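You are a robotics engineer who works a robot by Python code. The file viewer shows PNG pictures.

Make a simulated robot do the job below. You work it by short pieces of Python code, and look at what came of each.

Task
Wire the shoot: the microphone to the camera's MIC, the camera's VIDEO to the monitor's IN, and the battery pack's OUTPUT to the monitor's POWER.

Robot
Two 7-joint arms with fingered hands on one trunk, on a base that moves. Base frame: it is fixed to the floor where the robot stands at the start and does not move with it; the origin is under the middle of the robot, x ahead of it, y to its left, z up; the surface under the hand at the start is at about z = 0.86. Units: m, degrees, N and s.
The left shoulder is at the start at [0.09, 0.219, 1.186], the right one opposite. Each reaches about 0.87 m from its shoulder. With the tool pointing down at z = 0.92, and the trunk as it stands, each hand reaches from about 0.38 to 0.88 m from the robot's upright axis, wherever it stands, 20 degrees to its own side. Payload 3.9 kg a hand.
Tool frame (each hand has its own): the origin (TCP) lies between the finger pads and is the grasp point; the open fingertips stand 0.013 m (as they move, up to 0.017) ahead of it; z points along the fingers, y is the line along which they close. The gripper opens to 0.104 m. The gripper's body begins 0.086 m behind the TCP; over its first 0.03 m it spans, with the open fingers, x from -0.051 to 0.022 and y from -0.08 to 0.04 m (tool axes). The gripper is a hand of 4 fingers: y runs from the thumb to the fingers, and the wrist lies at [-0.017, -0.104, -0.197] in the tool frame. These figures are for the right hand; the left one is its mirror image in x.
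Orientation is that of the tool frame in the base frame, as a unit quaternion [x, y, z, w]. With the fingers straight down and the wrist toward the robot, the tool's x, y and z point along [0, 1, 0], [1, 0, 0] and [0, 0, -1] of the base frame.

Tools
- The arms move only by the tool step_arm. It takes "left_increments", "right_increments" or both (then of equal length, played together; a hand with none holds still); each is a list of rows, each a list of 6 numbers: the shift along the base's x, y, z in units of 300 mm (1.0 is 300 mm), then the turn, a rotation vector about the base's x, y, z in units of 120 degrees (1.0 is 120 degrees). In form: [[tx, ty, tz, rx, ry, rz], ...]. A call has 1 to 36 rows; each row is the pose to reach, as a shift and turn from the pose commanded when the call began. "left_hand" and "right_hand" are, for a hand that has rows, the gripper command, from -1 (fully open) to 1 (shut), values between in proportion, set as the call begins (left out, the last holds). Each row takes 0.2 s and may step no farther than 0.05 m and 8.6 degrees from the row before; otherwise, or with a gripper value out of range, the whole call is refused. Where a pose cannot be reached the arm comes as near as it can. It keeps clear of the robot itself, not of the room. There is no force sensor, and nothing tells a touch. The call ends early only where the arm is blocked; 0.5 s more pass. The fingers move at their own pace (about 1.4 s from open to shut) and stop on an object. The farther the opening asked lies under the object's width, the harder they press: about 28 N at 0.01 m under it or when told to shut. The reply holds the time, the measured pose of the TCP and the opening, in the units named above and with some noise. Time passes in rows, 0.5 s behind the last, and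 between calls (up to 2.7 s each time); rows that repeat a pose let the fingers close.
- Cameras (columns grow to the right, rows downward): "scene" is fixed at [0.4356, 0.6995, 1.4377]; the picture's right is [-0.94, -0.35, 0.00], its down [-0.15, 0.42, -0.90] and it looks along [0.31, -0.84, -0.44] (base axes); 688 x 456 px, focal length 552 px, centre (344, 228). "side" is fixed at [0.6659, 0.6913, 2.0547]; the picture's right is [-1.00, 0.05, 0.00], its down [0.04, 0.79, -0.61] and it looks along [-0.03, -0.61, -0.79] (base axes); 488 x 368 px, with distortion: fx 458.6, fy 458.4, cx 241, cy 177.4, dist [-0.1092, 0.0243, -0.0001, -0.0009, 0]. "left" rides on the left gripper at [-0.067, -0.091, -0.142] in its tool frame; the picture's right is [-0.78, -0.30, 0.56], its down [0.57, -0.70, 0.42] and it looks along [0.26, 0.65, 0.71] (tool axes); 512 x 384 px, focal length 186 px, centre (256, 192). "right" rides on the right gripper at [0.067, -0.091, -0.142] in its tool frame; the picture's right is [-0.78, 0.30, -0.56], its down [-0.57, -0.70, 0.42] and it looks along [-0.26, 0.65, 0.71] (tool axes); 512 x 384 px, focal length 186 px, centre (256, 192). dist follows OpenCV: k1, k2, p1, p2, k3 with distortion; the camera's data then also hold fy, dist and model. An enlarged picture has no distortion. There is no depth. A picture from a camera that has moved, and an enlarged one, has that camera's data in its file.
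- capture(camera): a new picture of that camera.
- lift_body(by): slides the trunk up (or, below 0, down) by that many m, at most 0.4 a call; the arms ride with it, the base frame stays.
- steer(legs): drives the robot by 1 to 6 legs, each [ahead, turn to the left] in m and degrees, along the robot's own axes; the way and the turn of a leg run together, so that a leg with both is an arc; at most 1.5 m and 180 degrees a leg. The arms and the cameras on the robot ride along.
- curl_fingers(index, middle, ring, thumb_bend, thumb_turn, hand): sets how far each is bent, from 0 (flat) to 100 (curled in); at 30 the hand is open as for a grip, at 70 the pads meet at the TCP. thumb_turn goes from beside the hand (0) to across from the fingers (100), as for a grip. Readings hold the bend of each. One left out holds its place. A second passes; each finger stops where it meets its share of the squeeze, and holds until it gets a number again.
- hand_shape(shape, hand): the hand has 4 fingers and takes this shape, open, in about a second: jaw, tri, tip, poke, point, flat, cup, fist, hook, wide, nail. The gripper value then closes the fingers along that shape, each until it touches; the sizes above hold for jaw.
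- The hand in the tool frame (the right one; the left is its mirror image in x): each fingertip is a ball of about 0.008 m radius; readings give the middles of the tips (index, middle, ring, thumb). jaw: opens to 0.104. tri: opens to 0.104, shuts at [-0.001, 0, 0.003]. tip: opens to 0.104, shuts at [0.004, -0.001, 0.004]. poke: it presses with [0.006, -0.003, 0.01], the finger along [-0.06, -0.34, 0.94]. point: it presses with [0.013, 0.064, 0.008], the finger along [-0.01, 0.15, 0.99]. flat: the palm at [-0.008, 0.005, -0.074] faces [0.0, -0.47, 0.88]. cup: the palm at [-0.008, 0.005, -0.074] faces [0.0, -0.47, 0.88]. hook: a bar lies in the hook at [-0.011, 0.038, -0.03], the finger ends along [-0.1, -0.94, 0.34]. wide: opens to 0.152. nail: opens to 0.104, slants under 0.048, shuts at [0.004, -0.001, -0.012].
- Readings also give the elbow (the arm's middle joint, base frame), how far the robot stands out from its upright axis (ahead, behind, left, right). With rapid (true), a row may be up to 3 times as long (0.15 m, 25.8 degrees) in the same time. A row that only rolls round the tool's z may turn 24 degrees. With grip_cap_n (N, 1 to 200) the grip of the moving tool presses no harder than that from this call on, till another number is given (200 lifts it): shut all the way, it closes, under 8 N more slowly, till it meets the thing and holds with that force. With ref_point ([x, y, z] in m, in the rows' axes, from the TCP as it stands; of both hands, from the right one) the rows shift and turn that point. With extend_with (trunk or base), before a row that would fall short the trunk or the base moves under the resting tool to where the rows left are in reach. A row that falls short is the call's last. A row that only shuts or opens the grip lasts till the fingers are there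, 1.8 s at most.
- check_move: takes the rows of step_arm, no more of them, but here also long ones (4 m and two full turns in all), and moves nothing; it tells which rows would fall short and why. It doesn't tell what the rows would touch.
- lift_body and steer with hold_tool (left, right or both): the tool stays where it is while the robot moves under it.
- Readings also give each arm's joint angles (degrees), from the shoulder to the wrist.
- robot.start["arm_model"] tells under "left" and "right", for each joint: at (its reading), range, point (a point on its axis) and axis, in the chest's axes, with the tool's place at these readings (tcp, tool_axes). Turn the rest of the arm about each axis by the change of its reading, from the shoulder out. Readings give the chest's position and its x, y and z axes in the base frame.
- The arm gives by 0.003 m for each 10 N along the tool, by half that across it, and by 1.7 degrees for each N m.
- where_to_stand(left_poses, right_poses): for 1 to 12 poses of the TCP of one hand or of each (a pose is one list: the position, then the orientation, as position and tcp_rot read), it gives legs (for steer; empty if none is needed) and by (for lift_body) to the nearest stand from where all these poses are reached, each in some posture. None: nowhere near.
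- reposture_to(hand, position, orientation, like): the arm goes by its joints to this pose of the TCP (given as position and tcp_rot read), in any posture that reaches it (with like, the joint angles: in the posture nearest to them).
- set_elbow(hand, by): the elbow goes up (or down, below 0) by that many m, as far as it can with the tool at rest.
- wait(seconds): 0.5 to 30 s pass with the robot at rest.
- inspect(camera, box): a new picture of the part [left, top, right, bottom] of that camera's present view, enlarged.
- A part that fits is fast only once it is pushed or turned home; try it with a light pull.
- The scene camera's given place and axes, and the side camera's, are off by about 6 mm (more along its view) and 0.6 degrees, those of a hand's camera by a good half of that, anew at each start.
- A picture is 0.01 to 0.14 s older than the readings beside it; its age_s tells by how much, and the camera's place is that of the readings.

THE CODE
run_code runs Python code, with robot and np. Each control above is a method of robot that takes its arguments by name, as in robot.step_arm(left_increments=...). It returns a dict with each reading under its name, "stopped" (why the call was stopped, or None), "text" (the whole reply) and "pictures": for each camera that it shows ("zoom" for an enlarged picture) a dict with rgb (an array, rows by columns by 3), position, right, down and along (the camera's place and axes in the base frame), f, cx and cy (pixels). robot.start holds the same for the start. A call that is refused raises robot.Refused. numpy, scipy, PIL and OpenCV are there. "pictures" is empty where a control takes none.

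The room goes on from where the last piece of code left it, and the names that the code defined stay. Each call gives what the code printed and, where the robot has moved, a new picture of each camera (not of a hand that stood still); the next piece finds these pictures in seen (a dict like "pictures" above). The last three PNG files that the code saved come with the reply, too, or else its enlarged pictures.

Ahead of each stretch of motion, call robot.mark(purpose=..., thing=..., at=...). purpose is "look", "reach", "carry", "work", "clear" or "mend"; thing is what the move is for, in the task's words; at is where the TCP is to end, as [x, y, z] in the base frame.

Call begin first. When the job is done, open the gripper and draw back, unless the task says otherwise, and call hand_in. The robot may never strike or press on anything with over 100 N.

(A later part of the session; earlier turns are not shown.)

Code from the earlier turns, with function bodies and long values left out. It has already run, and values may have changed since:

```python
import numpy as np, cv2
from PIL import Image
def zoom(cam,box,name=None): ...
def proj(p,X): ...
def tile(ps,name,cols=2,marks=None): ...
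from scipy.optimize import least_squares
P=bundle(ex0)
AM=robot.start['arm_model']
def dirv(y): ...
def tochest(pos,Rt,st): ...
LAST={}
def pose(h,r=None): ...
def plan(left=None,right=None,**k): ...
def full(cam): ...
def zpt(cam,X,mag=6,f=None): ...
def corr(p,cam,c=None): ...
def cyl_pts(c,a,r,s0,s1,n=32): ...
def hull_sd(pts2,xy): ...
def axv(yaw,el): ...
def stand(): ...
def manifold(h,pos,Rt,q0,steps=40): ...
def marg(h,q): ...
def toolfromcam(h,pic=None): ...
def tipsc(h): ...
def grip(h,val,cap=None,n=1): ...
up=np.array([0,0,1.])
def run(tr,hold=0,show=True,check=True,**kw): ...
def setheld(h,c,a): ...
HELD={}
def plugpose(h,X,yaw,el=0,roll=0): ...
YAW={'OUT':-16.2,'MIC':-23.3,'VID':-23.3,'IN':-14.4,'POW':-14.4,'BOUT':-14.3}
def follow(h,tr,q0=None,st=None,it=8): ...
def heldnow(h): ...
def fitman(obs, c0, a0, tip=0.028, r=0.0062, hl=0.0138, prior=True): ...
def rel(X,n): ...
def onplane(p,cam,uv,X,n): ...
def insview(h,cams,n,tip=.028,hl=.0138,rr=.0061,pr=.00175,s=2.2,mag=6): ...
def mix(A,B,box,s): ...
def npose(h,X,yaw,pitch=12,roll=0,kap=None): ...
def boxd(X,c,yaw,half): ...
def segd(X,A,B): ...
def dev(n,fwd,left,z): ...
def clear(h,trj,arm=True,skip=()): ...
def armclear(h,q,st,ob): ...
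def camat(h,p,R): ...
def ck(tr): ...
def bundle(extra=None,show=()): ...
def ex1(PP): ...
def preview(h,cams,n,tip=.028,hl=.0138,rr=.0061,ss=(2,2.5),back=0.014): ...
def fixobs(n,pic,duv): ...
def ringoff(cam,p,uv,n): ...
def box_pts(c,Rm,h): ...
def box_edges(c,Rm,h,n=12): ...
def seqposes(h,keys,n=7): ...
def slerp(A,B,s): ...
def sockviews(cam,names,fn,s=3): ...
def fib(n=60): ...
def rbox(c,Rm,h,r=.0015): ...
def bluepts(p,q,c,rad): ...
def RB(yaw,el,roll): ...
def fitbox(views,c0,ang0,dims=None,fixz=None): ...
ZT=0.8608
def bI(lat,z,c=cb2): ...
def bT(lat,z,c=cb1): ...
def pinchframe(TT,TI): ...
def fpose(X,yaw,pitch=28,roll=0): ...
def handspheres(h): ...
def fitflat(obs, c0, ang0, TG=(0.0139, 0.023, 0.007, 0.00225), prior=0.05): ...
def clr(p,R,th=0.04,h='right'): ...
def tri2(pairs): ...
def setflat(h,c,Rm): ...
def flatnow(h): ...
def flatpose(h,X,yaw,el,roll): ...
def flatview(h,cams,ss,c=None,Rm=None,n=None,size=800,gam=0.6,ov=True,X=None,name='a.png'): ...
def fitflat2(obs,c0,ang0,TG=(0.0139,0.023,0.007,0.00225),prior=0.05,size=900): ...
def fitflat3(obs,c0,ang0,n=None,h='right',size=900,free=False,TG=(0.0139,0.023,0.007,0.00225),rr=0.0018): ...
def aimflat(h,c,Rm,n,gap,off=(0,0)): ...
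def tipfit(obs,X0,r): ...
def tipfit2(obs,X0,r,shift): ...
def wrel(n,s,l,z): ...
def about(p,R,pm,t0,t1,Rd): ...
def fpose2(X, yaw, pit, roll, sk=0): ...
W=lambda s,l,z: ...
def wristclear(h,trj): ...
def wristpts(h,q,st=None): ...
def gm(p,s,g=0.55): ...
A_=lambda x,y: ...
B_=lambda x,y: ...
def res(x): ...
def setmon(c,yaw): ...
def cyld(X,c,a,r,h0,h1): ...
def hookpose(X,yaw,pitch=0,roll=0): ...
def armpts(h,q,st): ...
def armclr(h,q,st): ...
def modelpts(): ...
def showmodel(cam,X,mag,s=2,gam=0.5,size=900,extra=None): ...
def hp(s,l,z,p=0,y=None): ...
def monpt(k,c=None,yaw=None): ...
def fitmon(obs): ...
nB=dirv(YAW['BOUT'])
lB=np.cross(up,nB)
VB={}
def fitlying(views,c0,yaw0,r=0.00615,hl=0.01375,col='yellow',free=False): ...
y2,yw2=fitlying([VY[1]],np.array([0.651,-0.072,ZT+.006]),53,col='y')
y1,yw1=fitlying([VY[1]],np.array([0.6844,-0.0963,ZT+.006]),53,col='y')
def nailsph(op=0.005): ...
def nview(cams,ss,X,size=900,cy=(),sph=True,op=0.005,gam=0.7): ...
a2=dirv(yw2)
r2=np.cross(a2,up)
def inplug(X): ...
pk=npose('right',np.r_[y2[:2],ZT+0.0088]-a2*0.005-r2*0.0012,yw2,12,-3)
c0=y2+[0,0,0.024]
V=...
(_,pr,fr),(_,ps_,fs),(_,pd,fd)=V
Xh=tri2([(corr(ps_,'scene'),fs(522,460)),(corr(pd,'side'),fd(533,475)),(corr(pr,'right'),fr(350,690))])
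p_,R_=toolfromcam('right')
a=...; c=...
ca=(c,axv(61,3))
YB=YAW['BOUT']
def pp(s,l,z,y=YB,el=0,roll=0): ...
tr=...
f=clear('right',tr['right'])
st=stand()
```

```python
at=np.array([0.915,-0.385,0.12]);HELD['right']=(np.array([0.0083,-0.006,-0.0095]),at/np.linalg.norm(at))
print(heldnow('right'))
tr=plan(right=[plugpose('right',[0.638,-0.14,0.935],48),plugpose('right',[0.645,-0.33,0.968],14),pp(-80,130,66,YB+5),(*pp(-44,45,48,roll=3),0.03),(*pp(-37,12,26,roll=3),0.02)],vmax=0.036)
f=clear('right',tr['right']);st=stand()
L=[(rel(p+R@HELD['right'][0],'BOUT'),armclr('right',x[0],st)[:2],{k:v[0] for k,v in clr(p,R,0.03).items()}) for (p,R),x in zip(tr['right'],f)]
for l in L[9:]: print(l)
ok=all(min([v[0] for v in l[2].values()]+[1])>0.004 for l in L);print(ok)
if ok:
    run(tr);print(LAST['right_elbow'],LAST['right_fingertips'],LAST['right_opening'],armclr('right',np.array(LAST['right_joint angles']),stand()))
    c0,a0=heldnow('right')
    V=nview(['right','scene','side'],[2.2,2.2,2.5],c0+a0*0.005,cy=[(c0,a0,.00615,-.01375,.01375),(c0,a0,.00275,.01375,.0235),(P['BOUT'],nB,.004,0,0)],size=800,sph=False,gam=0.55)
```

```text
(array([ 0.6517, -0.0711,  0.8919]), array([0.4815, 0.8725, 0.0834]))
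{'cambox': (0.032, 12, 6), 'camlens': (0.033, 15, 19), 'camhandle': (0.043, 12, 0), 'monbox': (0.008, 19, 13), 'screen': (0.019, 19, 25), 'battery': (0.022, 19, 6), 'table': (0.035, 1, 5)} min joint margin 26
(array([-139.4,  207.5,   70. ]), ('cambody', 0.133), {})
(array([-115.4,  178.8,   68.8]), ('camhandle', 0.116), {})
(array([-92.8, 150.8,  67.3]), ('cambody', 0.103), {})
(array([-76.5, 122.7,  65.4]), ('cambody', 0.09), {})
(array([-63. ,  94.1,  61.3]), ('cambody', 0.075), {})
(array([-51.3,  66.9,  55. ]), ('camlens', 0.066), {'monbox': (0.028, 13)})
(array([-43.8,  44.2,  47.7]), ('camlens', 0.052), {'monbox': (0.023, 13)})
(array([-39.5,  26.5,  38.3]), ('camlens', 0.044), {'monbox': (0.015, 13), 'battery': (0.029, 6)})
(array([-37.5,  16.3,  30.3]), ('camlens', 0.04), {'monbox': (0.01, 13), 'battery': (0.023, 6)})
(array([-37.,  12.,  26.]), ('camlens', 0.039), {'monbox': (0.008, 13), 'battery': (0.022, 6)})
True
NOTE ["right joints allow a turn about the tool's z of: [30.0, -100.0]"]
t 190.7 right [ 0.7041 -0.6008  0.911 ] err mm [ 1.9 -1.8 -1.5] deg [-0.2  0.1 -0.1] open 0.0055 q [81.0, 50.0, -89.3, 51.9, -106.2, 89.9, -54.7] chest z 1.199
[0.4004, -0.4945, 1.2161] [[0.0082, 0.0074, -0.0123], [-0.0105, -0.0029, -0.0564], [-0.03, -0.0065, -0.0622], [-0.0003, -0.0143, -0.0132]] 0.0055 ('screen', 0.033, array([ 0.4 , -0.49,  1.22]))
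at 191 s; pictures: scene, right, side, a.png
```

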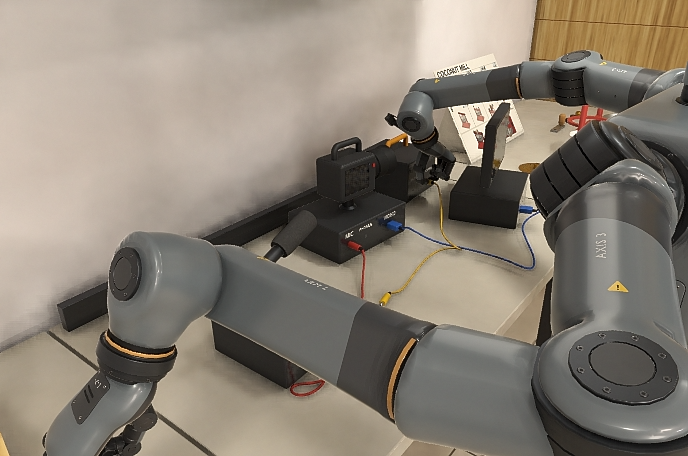

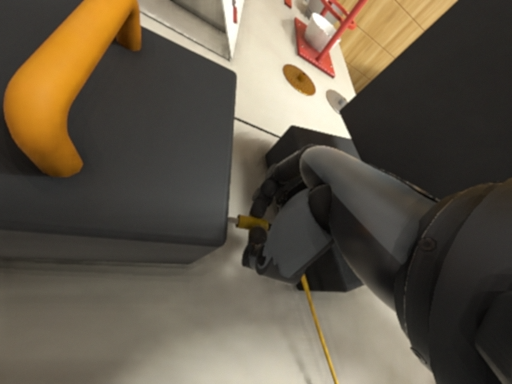

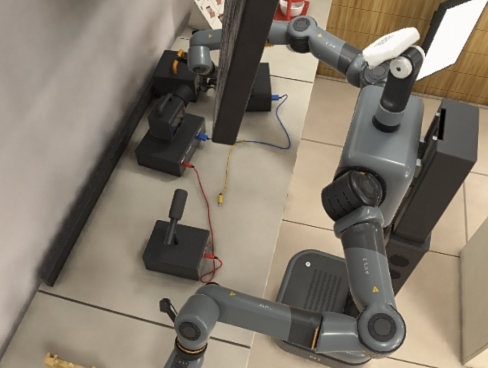

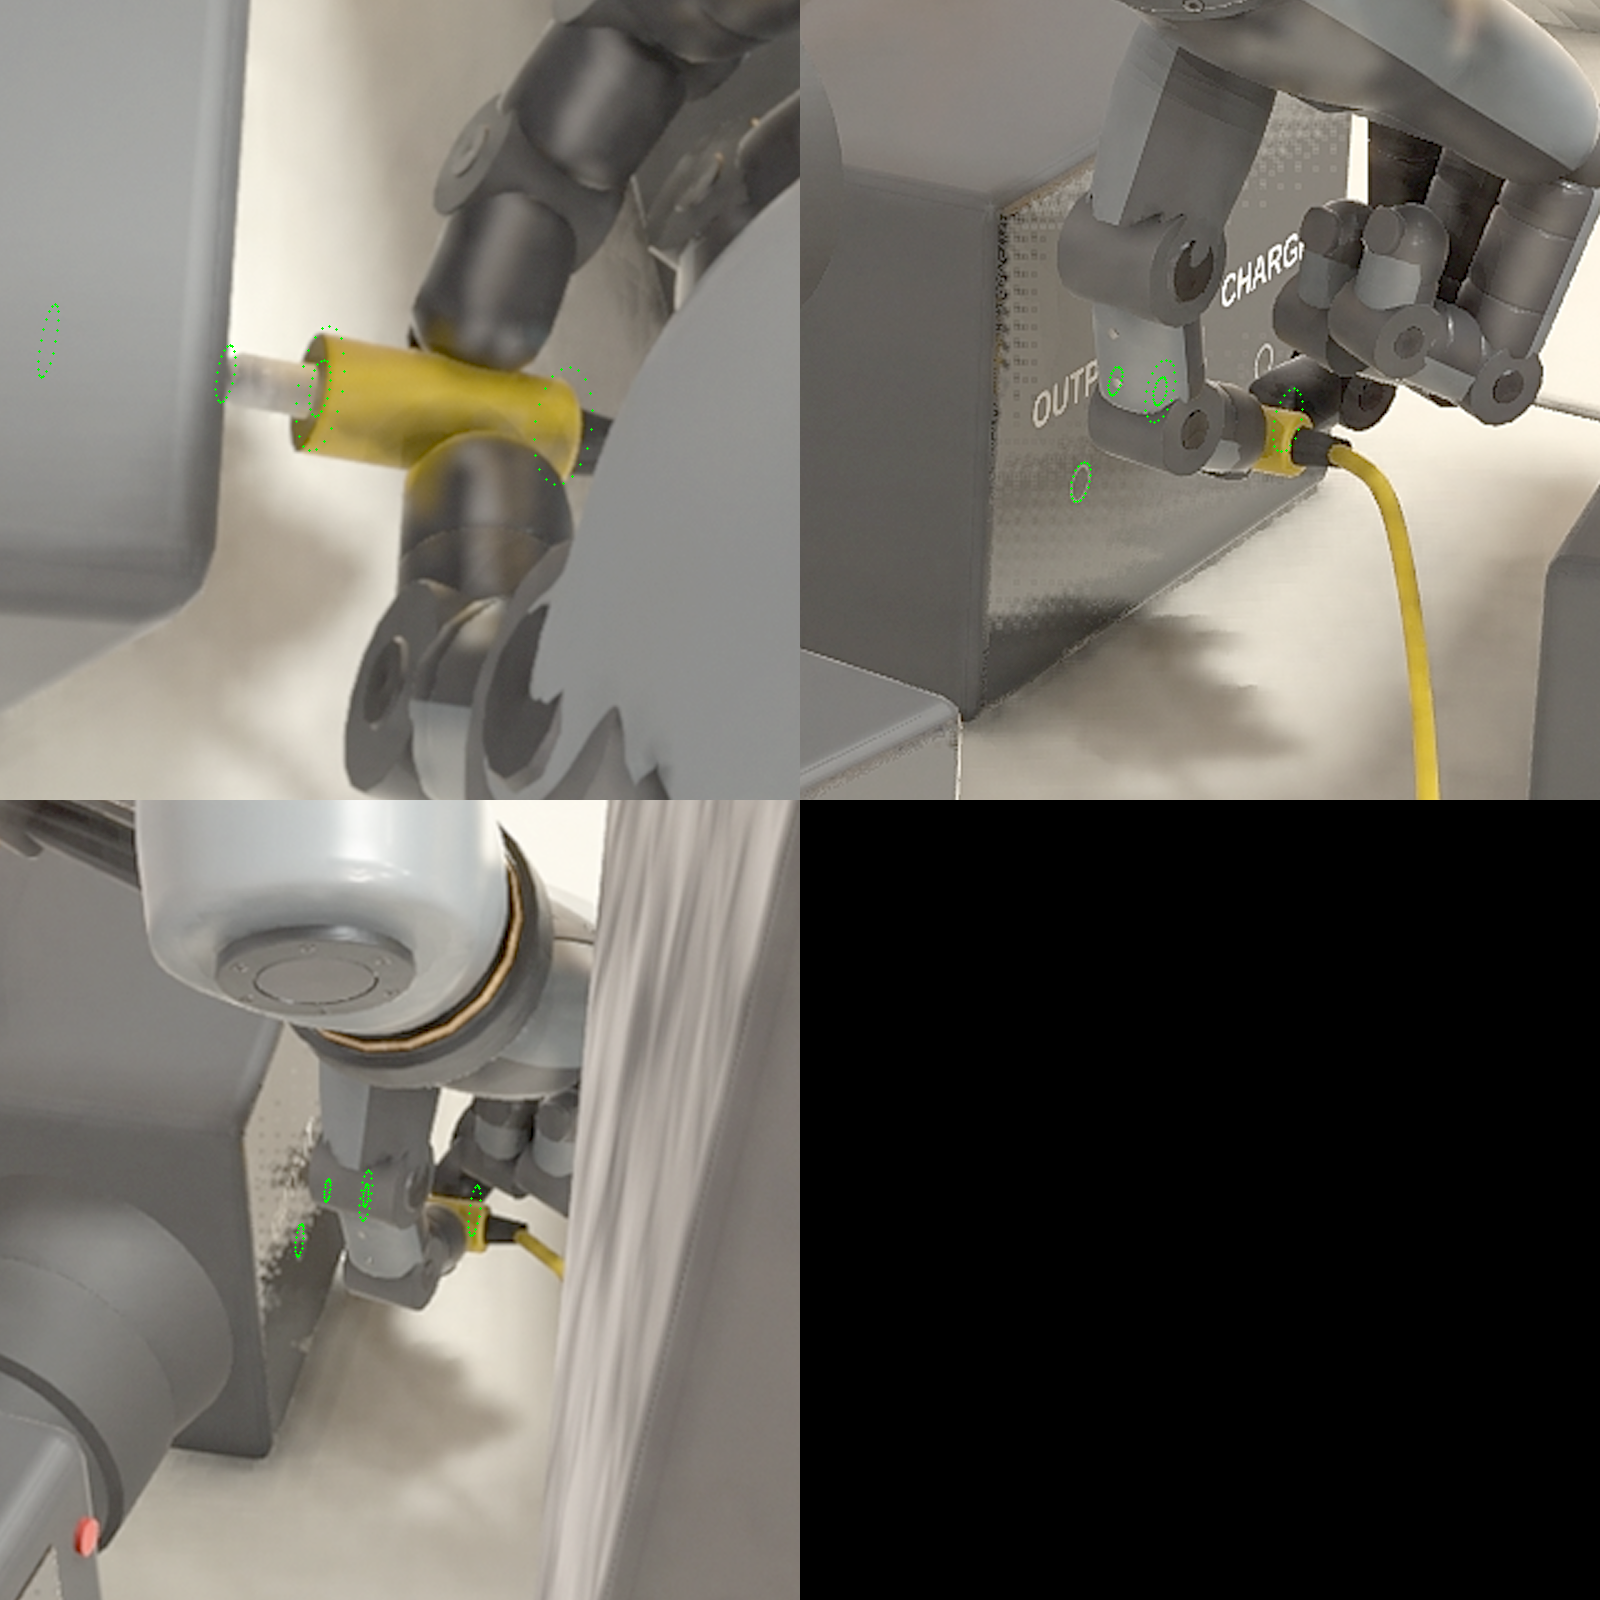

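```python
(_,pr,fr),(_,ps_,fs),(_,pd,fd)=V
def fitplug(obs,c0,a0,tip=.0235,r=.00615,hl=.01375,boot=0.0235,shift=None,w=None):
    Q=[]
    for cam,p,f,d in obs:
        q=dict(corr(p,cam))
        if shift and cam in shift: q['position']=np.array(q['position'])+shift[cam]
        Q.append((q,{k:np.array([f(x[0]%800,x[1]%800) for x in v]) if k in('edge','pin') else np.array(f(v[0]%800,v[1]%800)) for k,v in d.items()}))
    def un(x): return c0+x[:3]*1e-3,axv(x[3],x[4])
    def res(x):
        c,a=un(x);out=[]
        for q,d in Q:
            k=q['f']/((c-q['position'])@q['along'])/1000
            for key,s in (('tip',tip),('face',hl),('rear',-hl),('boot',-boot)):
                if key in d: out+=list((proj(q,c+a*s)-d[key])/k*(1.5 if key=='tip' else 1))
            if 'edge' in d: out+=list(hull_sd(proj(q,cyl_pts(c,a,r,-hl,hl,64)),d['edge'])/k)
            if 'pin' in d: out+=list(hull_sd(proj(q,cyl_pts(c,a,.00275,hl-.005,tip+.005,64)),d['pin'])/k)
        return np.r_[out,x[:3]*0.05]
    s=least_squares(res,[0.01,0.01,0.01,np.degrees(np.arctan2(a0[1],a0[0])),np.degrees(np.arcsin(a0[2]))+0.01])
    c,a=un(s.x);print(c,'yaw %.1f el %.1f'%tuple(s.x[3:]),'res mm',np.round(s.fun,1));return c,a
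c,a=fitplug([('right',pr,fr,{'face':(312,392),'edge':[(340,337),(400,348),(540,378),(320,453),(380,465),(581,425)],'pin':[(250,354),(295,362),(250,408),(285,414)]}),('scene',ps_,fs,{'rear':(1296,443),'boot':(1345,453),'edge':[(1280,408),(1275,472)]}),('side',pd,fd,{'rear':(484,1227),'boot':(525,1232)})],c0,a0)
print('vs held',rel(c,'BOUT')-rel(c0,'BOUT'),rel(c,'BOUT'),rel(c+a*.0235,'BOUT'))
p_,R_=toolfromcam('right');print(R_.T@(c-p_),R_.T@a)
qn=np.array(LAST['right_joint angles'])
for roll in (0,15,22,28):
    for s in (-33,-14):
        p,R=pp(s,0,0,roll=roll);q=follow('right',[(p,R)],q0=qn,it=30)[0]
        print(roll,s,{k:v[0] for k,v in clr(p,R,0.025).items()},armclr('right',q[0],stand()),round(q[2]),np.round(q[1],4),q[0].round(0),ck({'right':[(p,R)]}))
```

```text
[ 0.71   -0.6021  0.9185] yaw -17.6 el -3.9 res mm [ 0.5  0.1 -0.1 -0.  -0.3 -0.2 -0.  -0.3 -0.1 -0.1 -0.1 -0.1  0.3  0.4
 -0.6  0.   0.3 -0.4  0.1 -0.3 -0.7 -0.4 -0.1 -0.  -0.3]
vs held [-2.3 -1.  -5.8] [-37.4   9.2  21.2] [-14.    7.9  19.6]
[ 0.006  -0.0036 -0.0041] [ 0.9264 -0.3271  0.1867]
0 -33 {'camlens': (0.023, 20), 'monbox': (0.009, 13), 'battery': (0.018, 6)} ('camlens', 0.022, array([ 0.41, -0.48,  1.21])) 30 0.0 [  82.   47.  -97.   48. -103.   85.  -54.] ['every row is in reach']
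0 -14 {'camlens': (0.017, 20), 'battery': (-0.001, 6)} ('screen', 0.01, array([ 0.43, -0.47,  1.2 ])) 30 0.0 [  81.   42.  -96.   39. -104.   85.  -58.] ['every row is in reach']
15 -33 {'monbox': (0.008, 13), 'battery': (0.018, 6), 'table': (0.023, 3)} ('screen', 0.027, array([ 0.4, -0.5,  1.2])) 32 0.0 [ 78.  50. -90.  44. -94.  83. -65.] ['every row is in reach']
15 -14 {'monbox': (0.025, 11), 'battery': (-0.001, 6), 'table': (0.023, 3)} ('screen', 0.009, array([ 0.42, -0.48,  1.19])) 31 0.0 [ 78.  45. -89.  34. -95.  84. -69.] ['every row is in reach']
22 -33 {'monbox': (0.007, 11), 'battery': (0.018, 6), 'table': (0.019, 3)} ('screen', 0.017, array([ 0.39, -0.5 ,  1.2 ])) 32 0.0 [ 76.  51. -87.  40. -89.  83. -71.] ['every row is in reach']
22 -14 {'monbox': (0.022, 11), 'battery': (-0.001, 6), 'table': (0.019, 3)} ('screen', 0.007, array([ 0.41, -0.48,  1.19])) 27 0.0 [ 76.  44. -86.  29. -90.  84. -75.] ['every row is in reach']
28 -33 {'monbox': (0.004, 11), 'battery': (0.018, 6), 'table': (0.015, 3)} ('screen', 0.009, array([ 0.39, -0.5 ,  1.19])) 31 0.0 [ 74.  50. -85.  36. -84.  84. -76.] ['every row is in reach']
28 -14 {'monbox': (0.019, 11), 'battery': (-0.001, 6), 'table': (0.015, 3)} ('screen', 0.003, array([ 0.42, -0.48,  1.18])) 22 0.0 [ 75.  43. -84.  24. -86.  85. -81.] ['every row is in reach']
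at 191 s; pictures: scene, side
```

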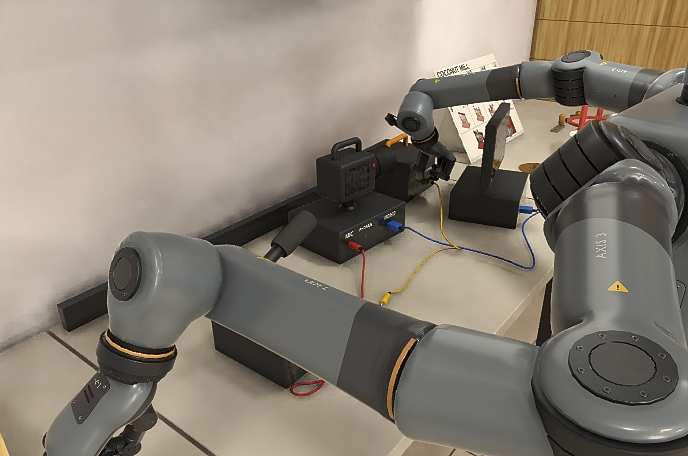

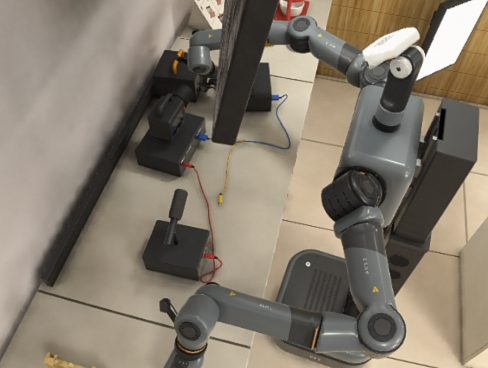

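```python
p_,R_=toolfromcam('right')
HN=(R_.T@(c-p_),R_.T@a)
st=stand()
# present pose: elbow circle
pc,Rc=tochest(*pose('right'),st)
M=manifold('right',pc,Rc,qn,8)
for q in M[::2]:
    out=[]
    for s in (-33,-10):
        p,R=pp(s,0,-4,roll=22);qq=follow('right',[(p,R)],q0=q,it=30)[0];out.append((armclr('right',qq[0],st),round(qq[2])))
    print(q.round(0),armclr('right',q,st),round(marg('right',q)),out)
i2,v2=showmodel('scene',wrel('BOUT',-130,0,160),2.4,1.5,extra=np.r_[[P['BOUT']],tipsc('right')])
i1,v1=showmodel('side',wrel('BOUT',-200,50,160),2.0,1.6)
tile([i1,i2],'a.png')
```

```text
[ 100.   43. -135.   51.  -69.   74.  -55.] ('camlens', 0.038, array([ 0.43, -0.46,  1.28])) 12 [(('screen', 0.022, array([ 0.4 , -0.49,  1.22])), 38), (('screen', 0.009, array([ 0.43, -0.47,  1.2 ])), 24)]
[  96.   46. -124.   51.  -79.   78.  -54.] ('camlens', 0.038, array([ 0.42, -0.47,  1.26])) 23 [(('screen', 0.021, array([ 0.4 , -0.5 ,  1.21])), 37), (('screen', 0.008, array([ 0.43, -0.47,  1.19])), 24)]
[  91.   48. -112.   51.  -88.   82.  -54.] ('camlens', 0.038, array([ 0.42, -0.48,  1.25])) 33 [(('screen', 0.02, array([ 0.4 , -0.5 ,  1.21])), 36), (('screen', 0.006, array([ 0.42, -0.47,  1.19])), 24)]
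[  86.   49. -101.   51.  -97.   86.  -54.] ('camlens', 0.038, array([ 0.41, -0.49,  1.23])) 29 [(('screen', 0.017, array([ 0.39, -0.5 ,  1.2 ])), 34), (('screen', 0.003, array([ 0.42, -0.47,  1.19])), 24)]
[  81.   50.  -89.   52. -106.   90.  -55.] ('screen', 0.032, array([ 0.4 , -0.49,  1.22])) 25 [(('screen', 0.014, array([ 0.39, -0.5 ,  1.19])), 32), (('screen', 0.0, array([ 0.42, -0.47,  1.18])), 24)]
[  76.   50.  -78.   52. -115.   94.  -56.] ('screen', 0.025, array([ 0.4, -0.5,  1.2])) 21 [(('screen', 0.012, array([ 0.39, -0.5 ,  1.18])), 30), (('screen', 0.0, array([ 0.42, -0.47,  1.18])), 24)]
[  70.   49.  -66.   53. -124.   98.  -58.] ('screen', 0.021, array([ 0.39, -0.5 ,  1.18])) 17 [(('screen', 0.009, array([ 0.39, -0.5 ,  1.17])), 28), (('screen', 0.0, array([ 0.42, -0.47,  1.17])), 24)]
[  66.   47.  -55.   54. -133.  101.  -60.] ('screen', 0.02, array([ 0.39, -0.5 ,  1.16])) 14 [(('screen', 0.008, array([ 0.38, -0.5 ,  1.17])), 26), (('screen', 0.0, array([ 0.42, -0.47,  1.16])), 24)]
[  61.   44.  -44.   55. -143.  104.  -63.] ('screen', 0.018, array([ 0.39, -0.49,  1.14])) 11 [(('screen', 0.005, array([ 0.38, -0.5 ,  1.16])), 24), (('screen', 0.0, array([ 0.42, -0.47,  1.16])), 25)]
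at 191 s; pictures: a.png
```

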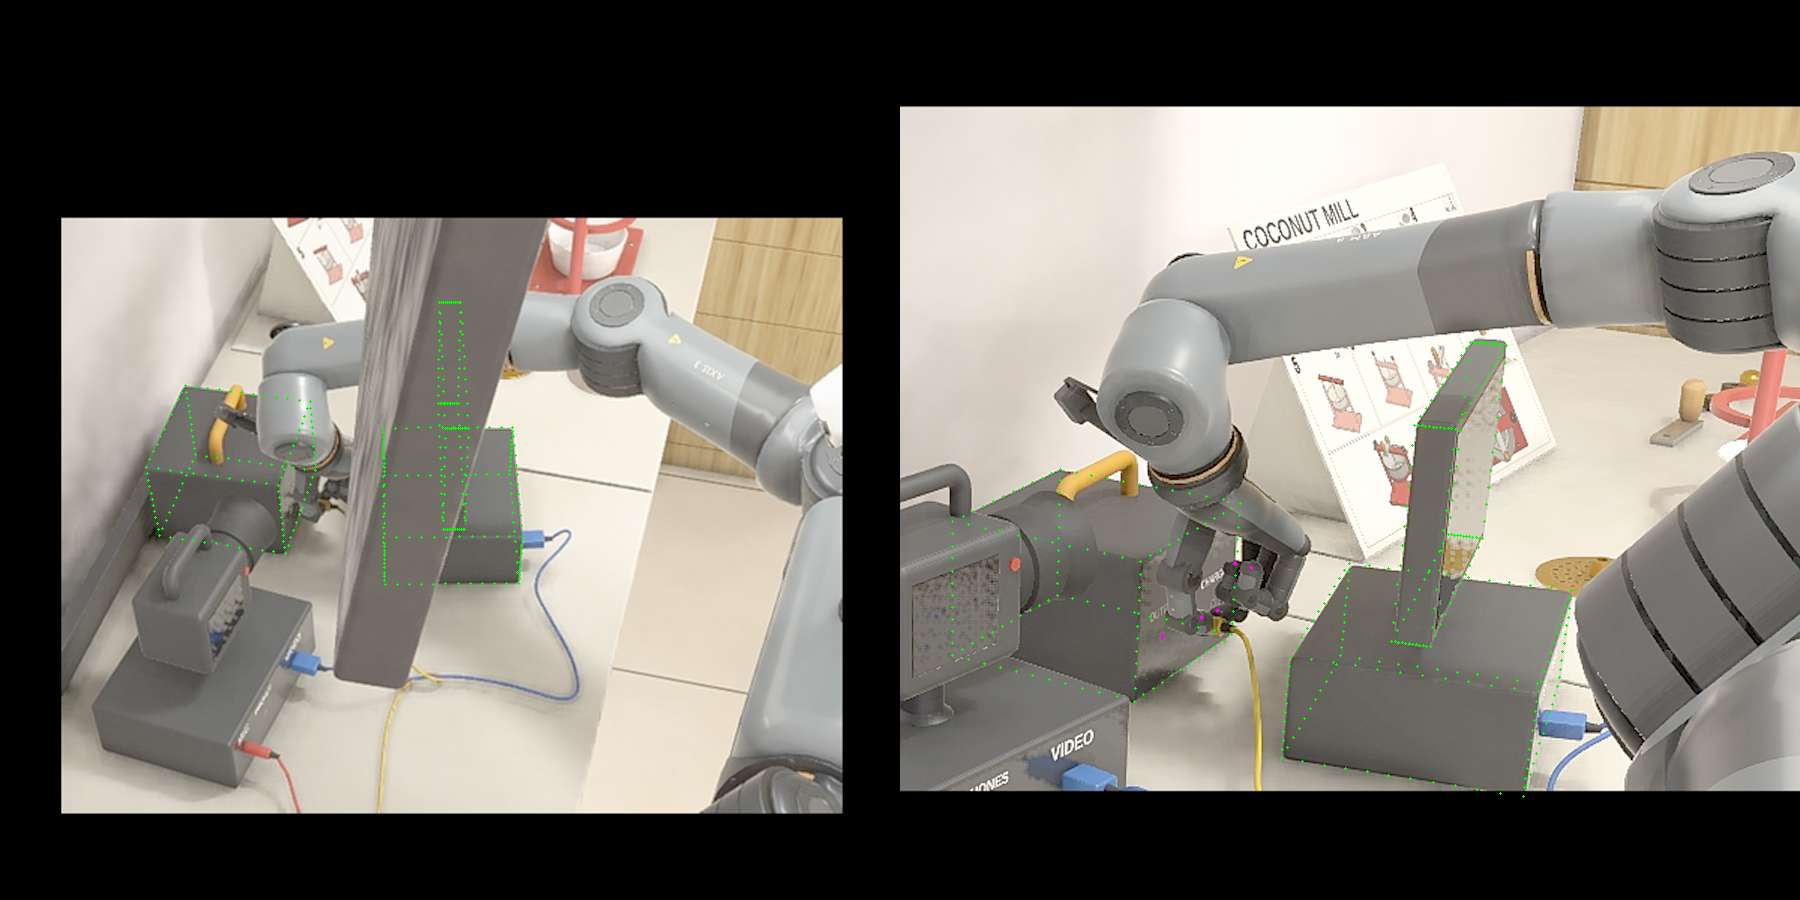

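```python
HELD['right']=HN
print(rel(heldnow('right')[0],'BOUT'))
for dz in (0,0.03,0.05,0.07):
    s2=(st[0],st[1],st[2],st[3]+dz)
    q1=follow('right',[pose('right')],q0=qn,st=s2,it=30)[0][0]
    out=[]
    for s in (-33,-9):
        p,R=pp(s,0,0,roll=22);qq=follow('right',[(p,R)],q0=q1,st=s2,it=30)[0];out.append((armclr('right',qq[0],s2),round(qq[2]),round(qq[1],4)))
    print(dz,q1.round(0),out)
for s in (-33,-14): print({k:v[0] for k,v in clr(*pp(s,0,0,roll=22),0.03).items()})
print(AM['right']['range'])
```

```text
[-37.4   9.2  21.2]
0 [  85.   49.  -97.   51. -100.   87.  -54.] [(('screen', 0.024, array([ 0.37, -0.51,  1.21])), 38, np.float64(0.0)), (('screen', 0.024, array([ 0.4 , -0.49,  1.2 ])), 35, np.float64(0.0))]
0.03 [  81.   47.  -96.   49. -102.   85.  -54.] [(('screen', 0.028, array([ 0.38, -0.51,  1.22])), 40, np.float64(0.0)), (('screen', 0.028, array([ 0.41, -0.49,  1.21])), 31, np.float64(0.0))]
0.05 [  79.   45.  -96.   47. -103.   84.  -54.] [(('screen', 0.03, array([ 0.38, -0.51,  1.23])), 41, np.float64(0.0)), (('screen', 0.03, array([ 0.41, -0.48,  1.22])), 28, np.float64(0.0))]
0.07 [  77.   43.  -95.   44. -104.   82.  -54.] [(('screen', 0.031, array([ 0.39, -0.5 ,  1.24])), 38, np.float64(0.0)), (('screen', 0.032, array([ 0.41, -0.47,  1.22])), 24, np.float64(0.0))]
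{'monbox': (0.007, 11), 'battery': (0.019, 6), 'table': (0.024, 3)}
{'monbox': (0.021, 11), 'battery': (-0.0, 6), 'table': (0.024, 3)}
[[-66.0, 170.0], [-23.0, 147.0], [-147.0, 147.0], [2.0, 144.0], [-164.0, 164.0], [-115.0, 115.0], [-172.0, 172.0]]
at 191 s; pictures: none, as the robot has not moved
```

```python
tr=plan(right=[(*pp(-34,5,12,roll=14),0.015),(*pp(-32,0,0,roll=22),0.012)],wmax=5)
f=follow('right',tr['right']);print([(armclr('right',x[0],st)[1],{k:v[0][0] for k,v in clr(p,R,0.02).items()}) for (p,R),x in zip(tr['right'],f)])
run(tr);print(LAST['right_elbow'],LAST['right_fingertips'],armclr('right',np.array(LAST['right_joint angles']),stand()))
c0,a0=heldnow('right');print(rel(c0+a0*.0235,'BOUT'))
def pview(n,ss=(2.5,4,4),ov=True,gam=0.55,back=0.012,cams=('right','scene','side')):
    c0,a0=heldnow('right')
    return nview(list(cams),list(ss),c0+a0*back,cy=[(c0,a0,.00615,-.01375,.01375),(c0,a0,.00275,.0235,.0235),(P[n],dirv(YAW[n]),.004,0,0)] if ov else (),size=800,sph=False,gam=gam)
V=pview('BOUT')
```

```text
[(0.039, {'monbox': 0.008}), (0.046, {'monbox': 0.009}), (0.04, {'monbox': 0.009, 'battery': 0.02}), (0.032, {'monbox': 0.01, 'battery': 0.019}), (0.026, {'monbox': 0.01, 'battery': 0.018}), (0.022, {'monbox': 0.007, 'battery': 0.018})]
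NOTE ["right joints allow a turn about the tool's z of: [20.0, -80.0]"]
t 192.8 right [ 0.7089 -0.611   0.8903] err mm [ 1.5 -0.8 -1.5] deg [ 0.2 -0.1 -0.2] open 0.0055 q [73.3, 54.8, -81.2, 47.0, -94.1, 79.9, -68.7] chest z 1.199
[0.3707, -0.512, 1.1923] [[0.0082, 0.0074, -0.0123], [-0.0105, -0.0029, -0.0564], [-0.0302, -0.0048, -0.0636], [0.0002, -0.0137, -0.0139]] ('screen', 0.018, array([ 0.37, -0.51,  1.19]))
[-6.4 -2.2  0.3]
at 193 s; pictures: scene, right, side, a.png
```

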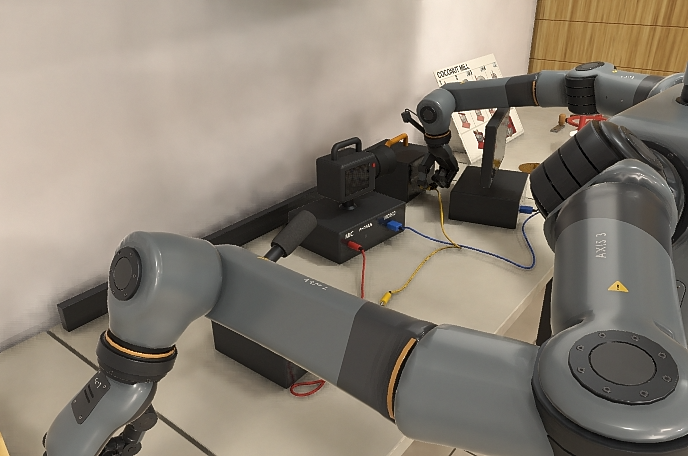

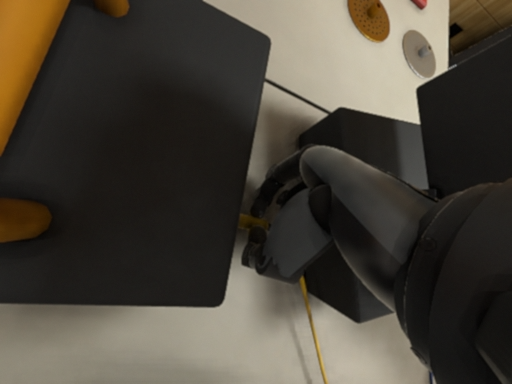

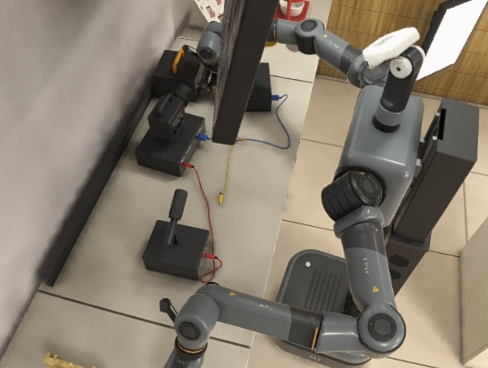

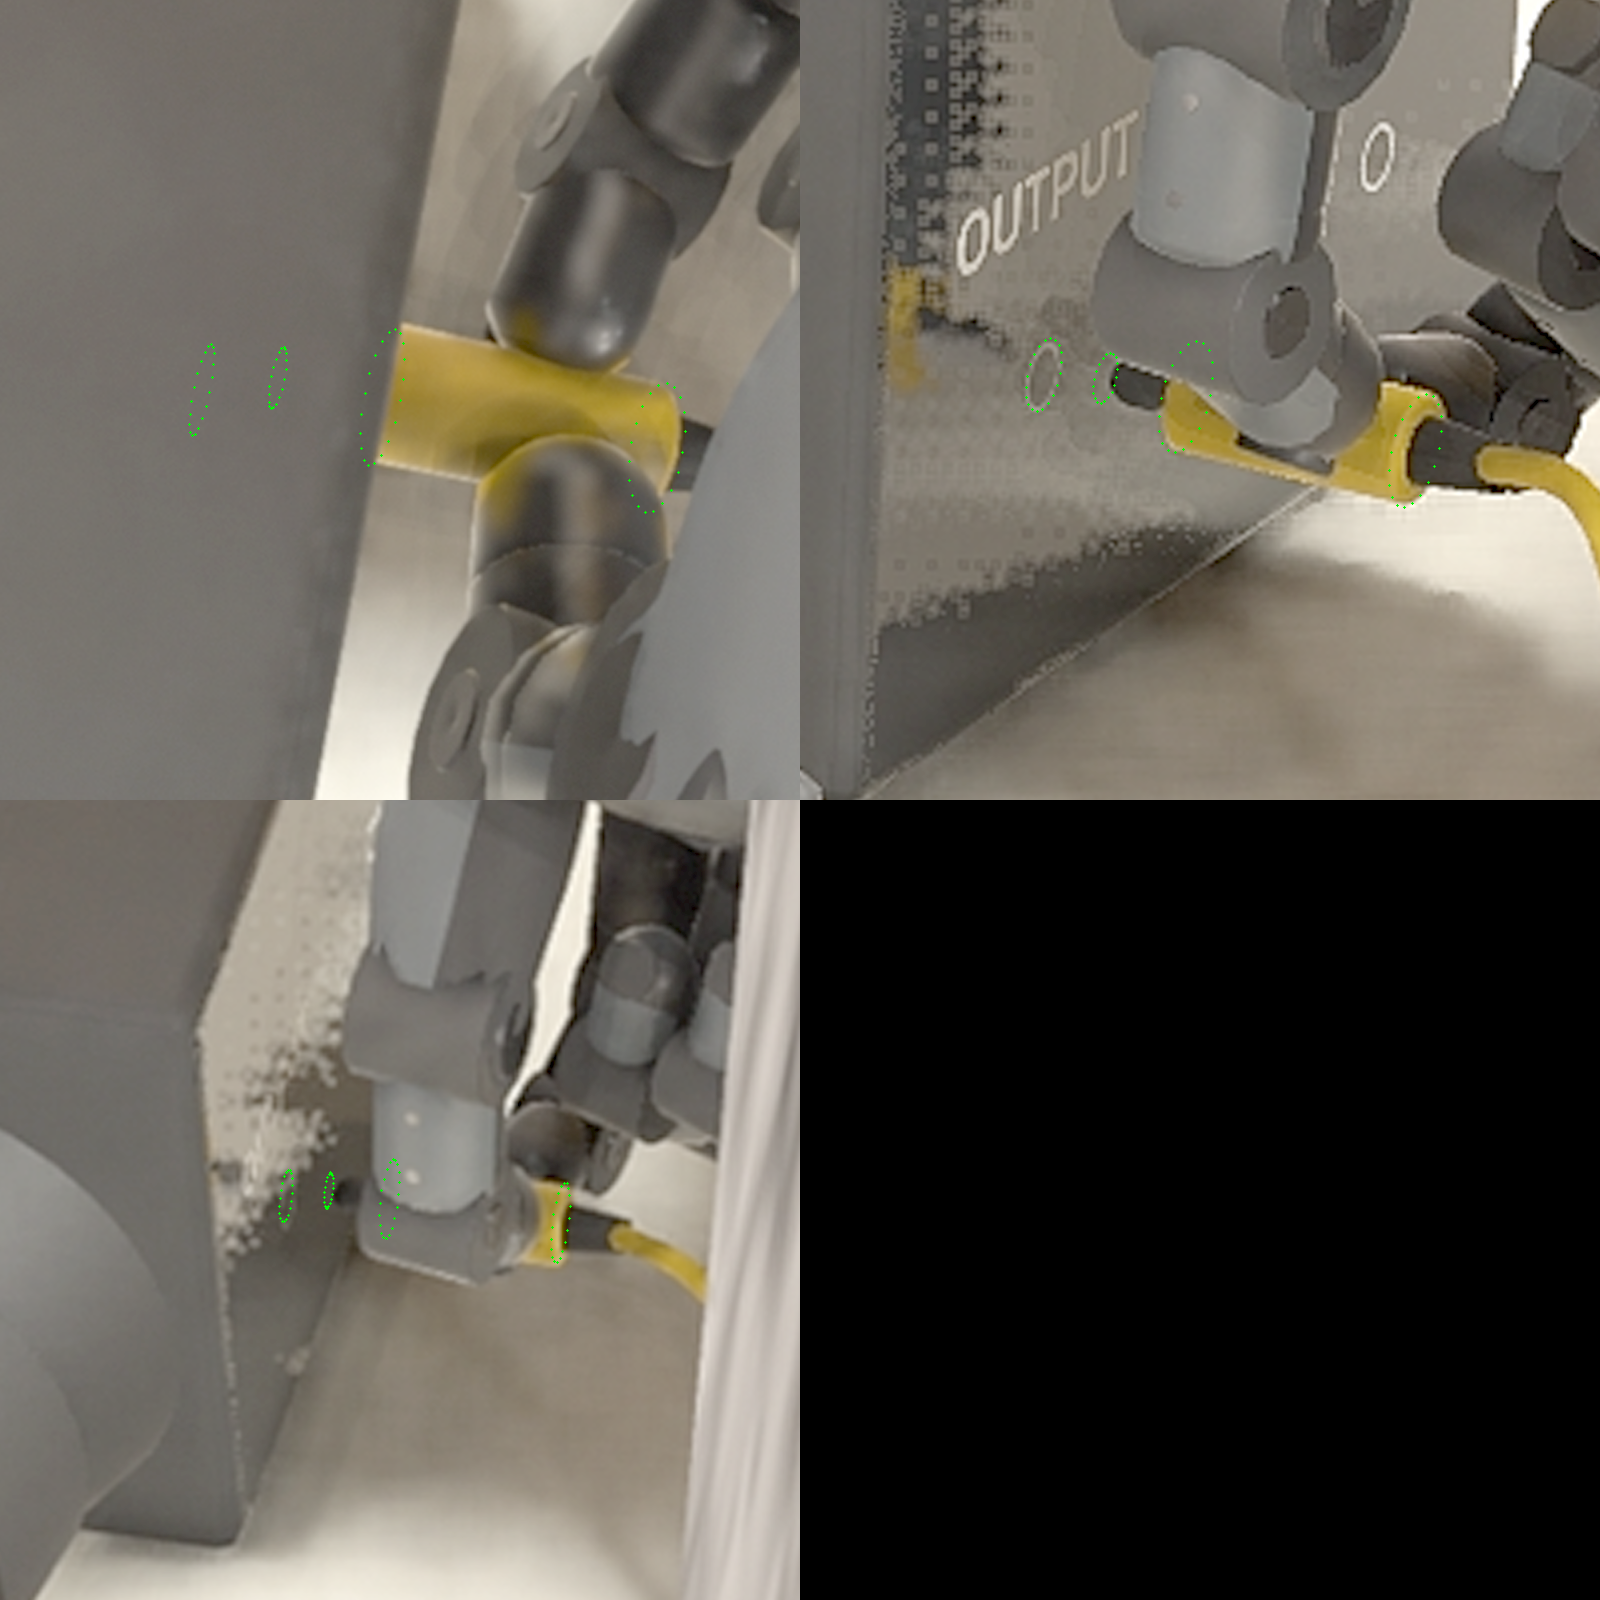

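```python
def rect(cam,p,n,L=(30,-30),Zr=(28,-12),k=10,s=0,q=None):
    q=q or corr(p,cam);ls=np.linspace(L[0],L[1],int(abs(L[1]-L[0])*k)+1);zs=np.linspace(Zr[0],Zr[1],int(abs(Zr[1]-Zr[0])*k)+1)
    v=dirv(YAW[n]);lv=np.cross(up,v)
    X=P[n]+(v*s+lv*ls[None,:,None]+up*zs[:,None,None])*1e-3
    uv=proj(q,X).astype(np.float32)
    return cv2.remap(np.asarray(p['rgb']).astype(np.float32).mean(2),uv[...,0],uv[...,1],cv2.INTER_CUBIC)
def nrm(g,hp=25):
    g=g-cv2.GaussianBlur(g,(0,0),hp);return g
ims=[];G3={}
for cam in ('right','scene','side'):
    g=nrm(rect(cam,VB[cam][1],'BOUT'));G3[cam]=g
    im=np.clip(100+g/np.percentile(np.abs(g),99)*150,0,255).astype(np.uint8);im=np.dstack([im]*3);cv2.circle(im,(300,280),40,(0,255,0),1);ims.append(im)
tile(ims,'b.png',3)
V=pview('BOUT',ss=(2.5,7,8),ov=False,gam=0.5)
```

```text
at 193 s; pictures: b.png, a.png
```

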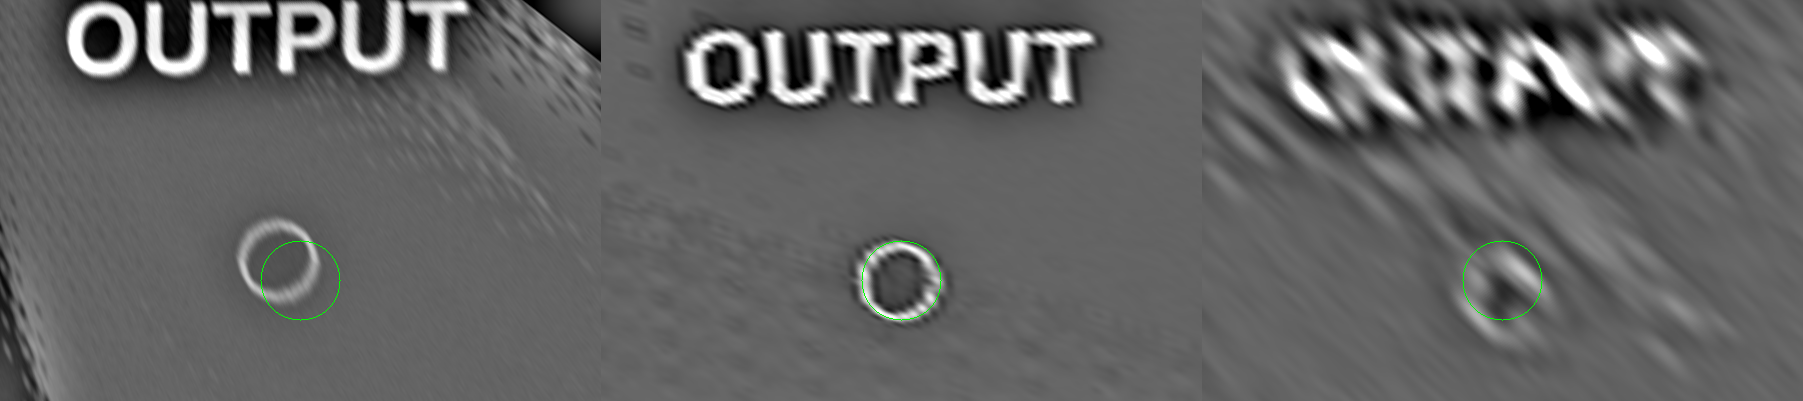

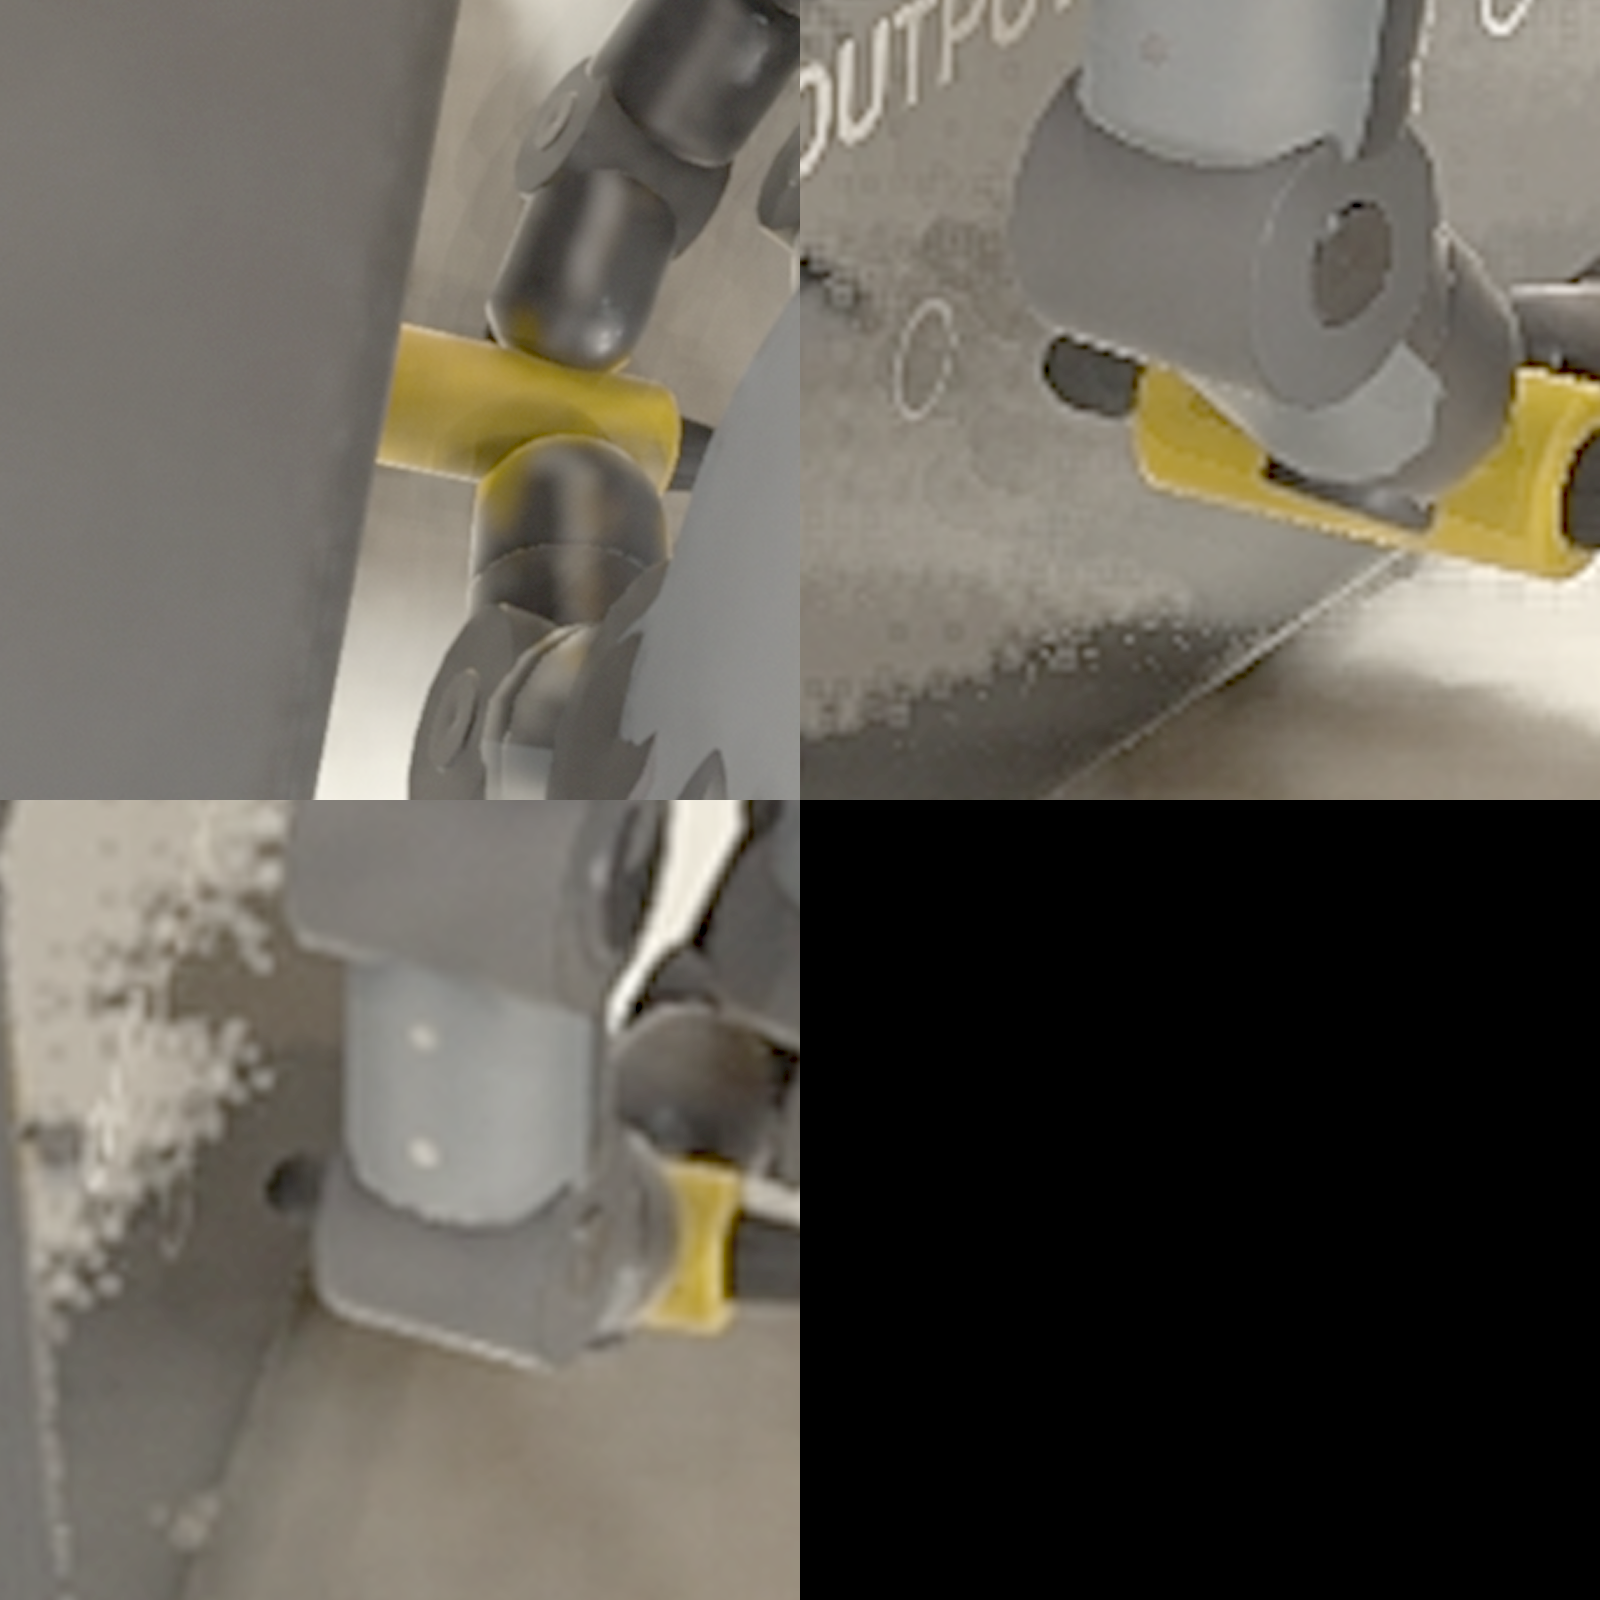

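```python
(_,pr,fr),(_,ps_,fs),(_,pd,fd)=V
print('ring scene',fs(923-800,360)-proj(corr(ps_,'scene'),P['BOUT']),'side',fd(178,415)-proj(corr(pd,'side'),P['BOUT']))
SH={'side':np.array([0,0,0.0018]),'scene':np.array([0,0,0.0001])}
sc=('scene',ps_,fs,{'tip':(1049,362),'pin':[(1085,338),(1120,352),(1085,409),(1118,419)],'edge':[(1170,492),(1250,510),(1340,530),(1480,561),(1545,577),(1530,368),(1570,376),(1137,430)]})
sd=('side',pd,fd,{'tip':(267,1189),'pin':[(305,1158),(305,1215)],'edge':[(690,1161),(730,1166),(670,1327),(710,1332),(738,1200)]})
c,a=fitplug([sc,sd],c0,a0,shift=SH,tip=0.023);print('tip',rel(c+a*.023,'BOUT'),'centre',rel(c,'BOUT'))
# hand camera: battery top
f=full('right');q=corr(f,'right');print('cam at',rel(np.array(q['position']),'BOUT'))
def topview(p,cam,z,S=(-20,60),L=(55,-130),k=5):
    q=corr(p,cam);ss=np.linspace(S[1],S[0],int((S[1]-S[0])*k)+1);ls=np.linspace(L[0],L[1],int(abs(L[1]-L[0])*k)+1)
    X=P['BOUT']+(nB*ss[:,None,None]+lB*ls[None,:,None]+up*z)*1e-3;uv=proj(q,X).astype(np.float32)
    im=cv2.remap(np.asarray(p['rgb']).astype(np.uint8),uv[...,0],uv[...,1],cv2.INTER_CUBIC);return np.clip((im/255.)**0.6*255,0,255).astype(np.uint8)
pz=zoom('right',[100,10,356,330])
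t=topview(pz,'right',68,k=10)
full('scene');pb=zpt('scene',wrel('BOUT',0,-39,15),6)
g=rect('scene',pb,'BOUT',L=(55,-130),Zr=(30,-40),k=10);g=np.clip((np.clip(g,0,255)/255.)**0.5*255,0,255).astype(np.uint8)
Image.fromarray(np.concatenate([t,np.dstack([g]*3)],0)).save('a.png')
```

```text
ring scene [-0.4432  0.6469] side [0.8111 3.01  ]
[ 0.7146 -0.617   0.8971] yaw -15.7 el -1.2 res mm [ 0.2  0.3 -0.1 -0.1 -0.1 -0.1 -0.  -0.   0.  -0.2 -0.7 -1.1 -0.5 -0.4
 -0.1 -0.3  0.2  0.2  0.4  0.3 -0.1 -0.2 -1.   0.  -0.1 -0. ]
tip [-6.3 -4.6 -0.7] centre [-29.3  -4.1  -0.2]
cam at [ 29.    0.5 165.5]
at 193 s; pictures: a.png
```

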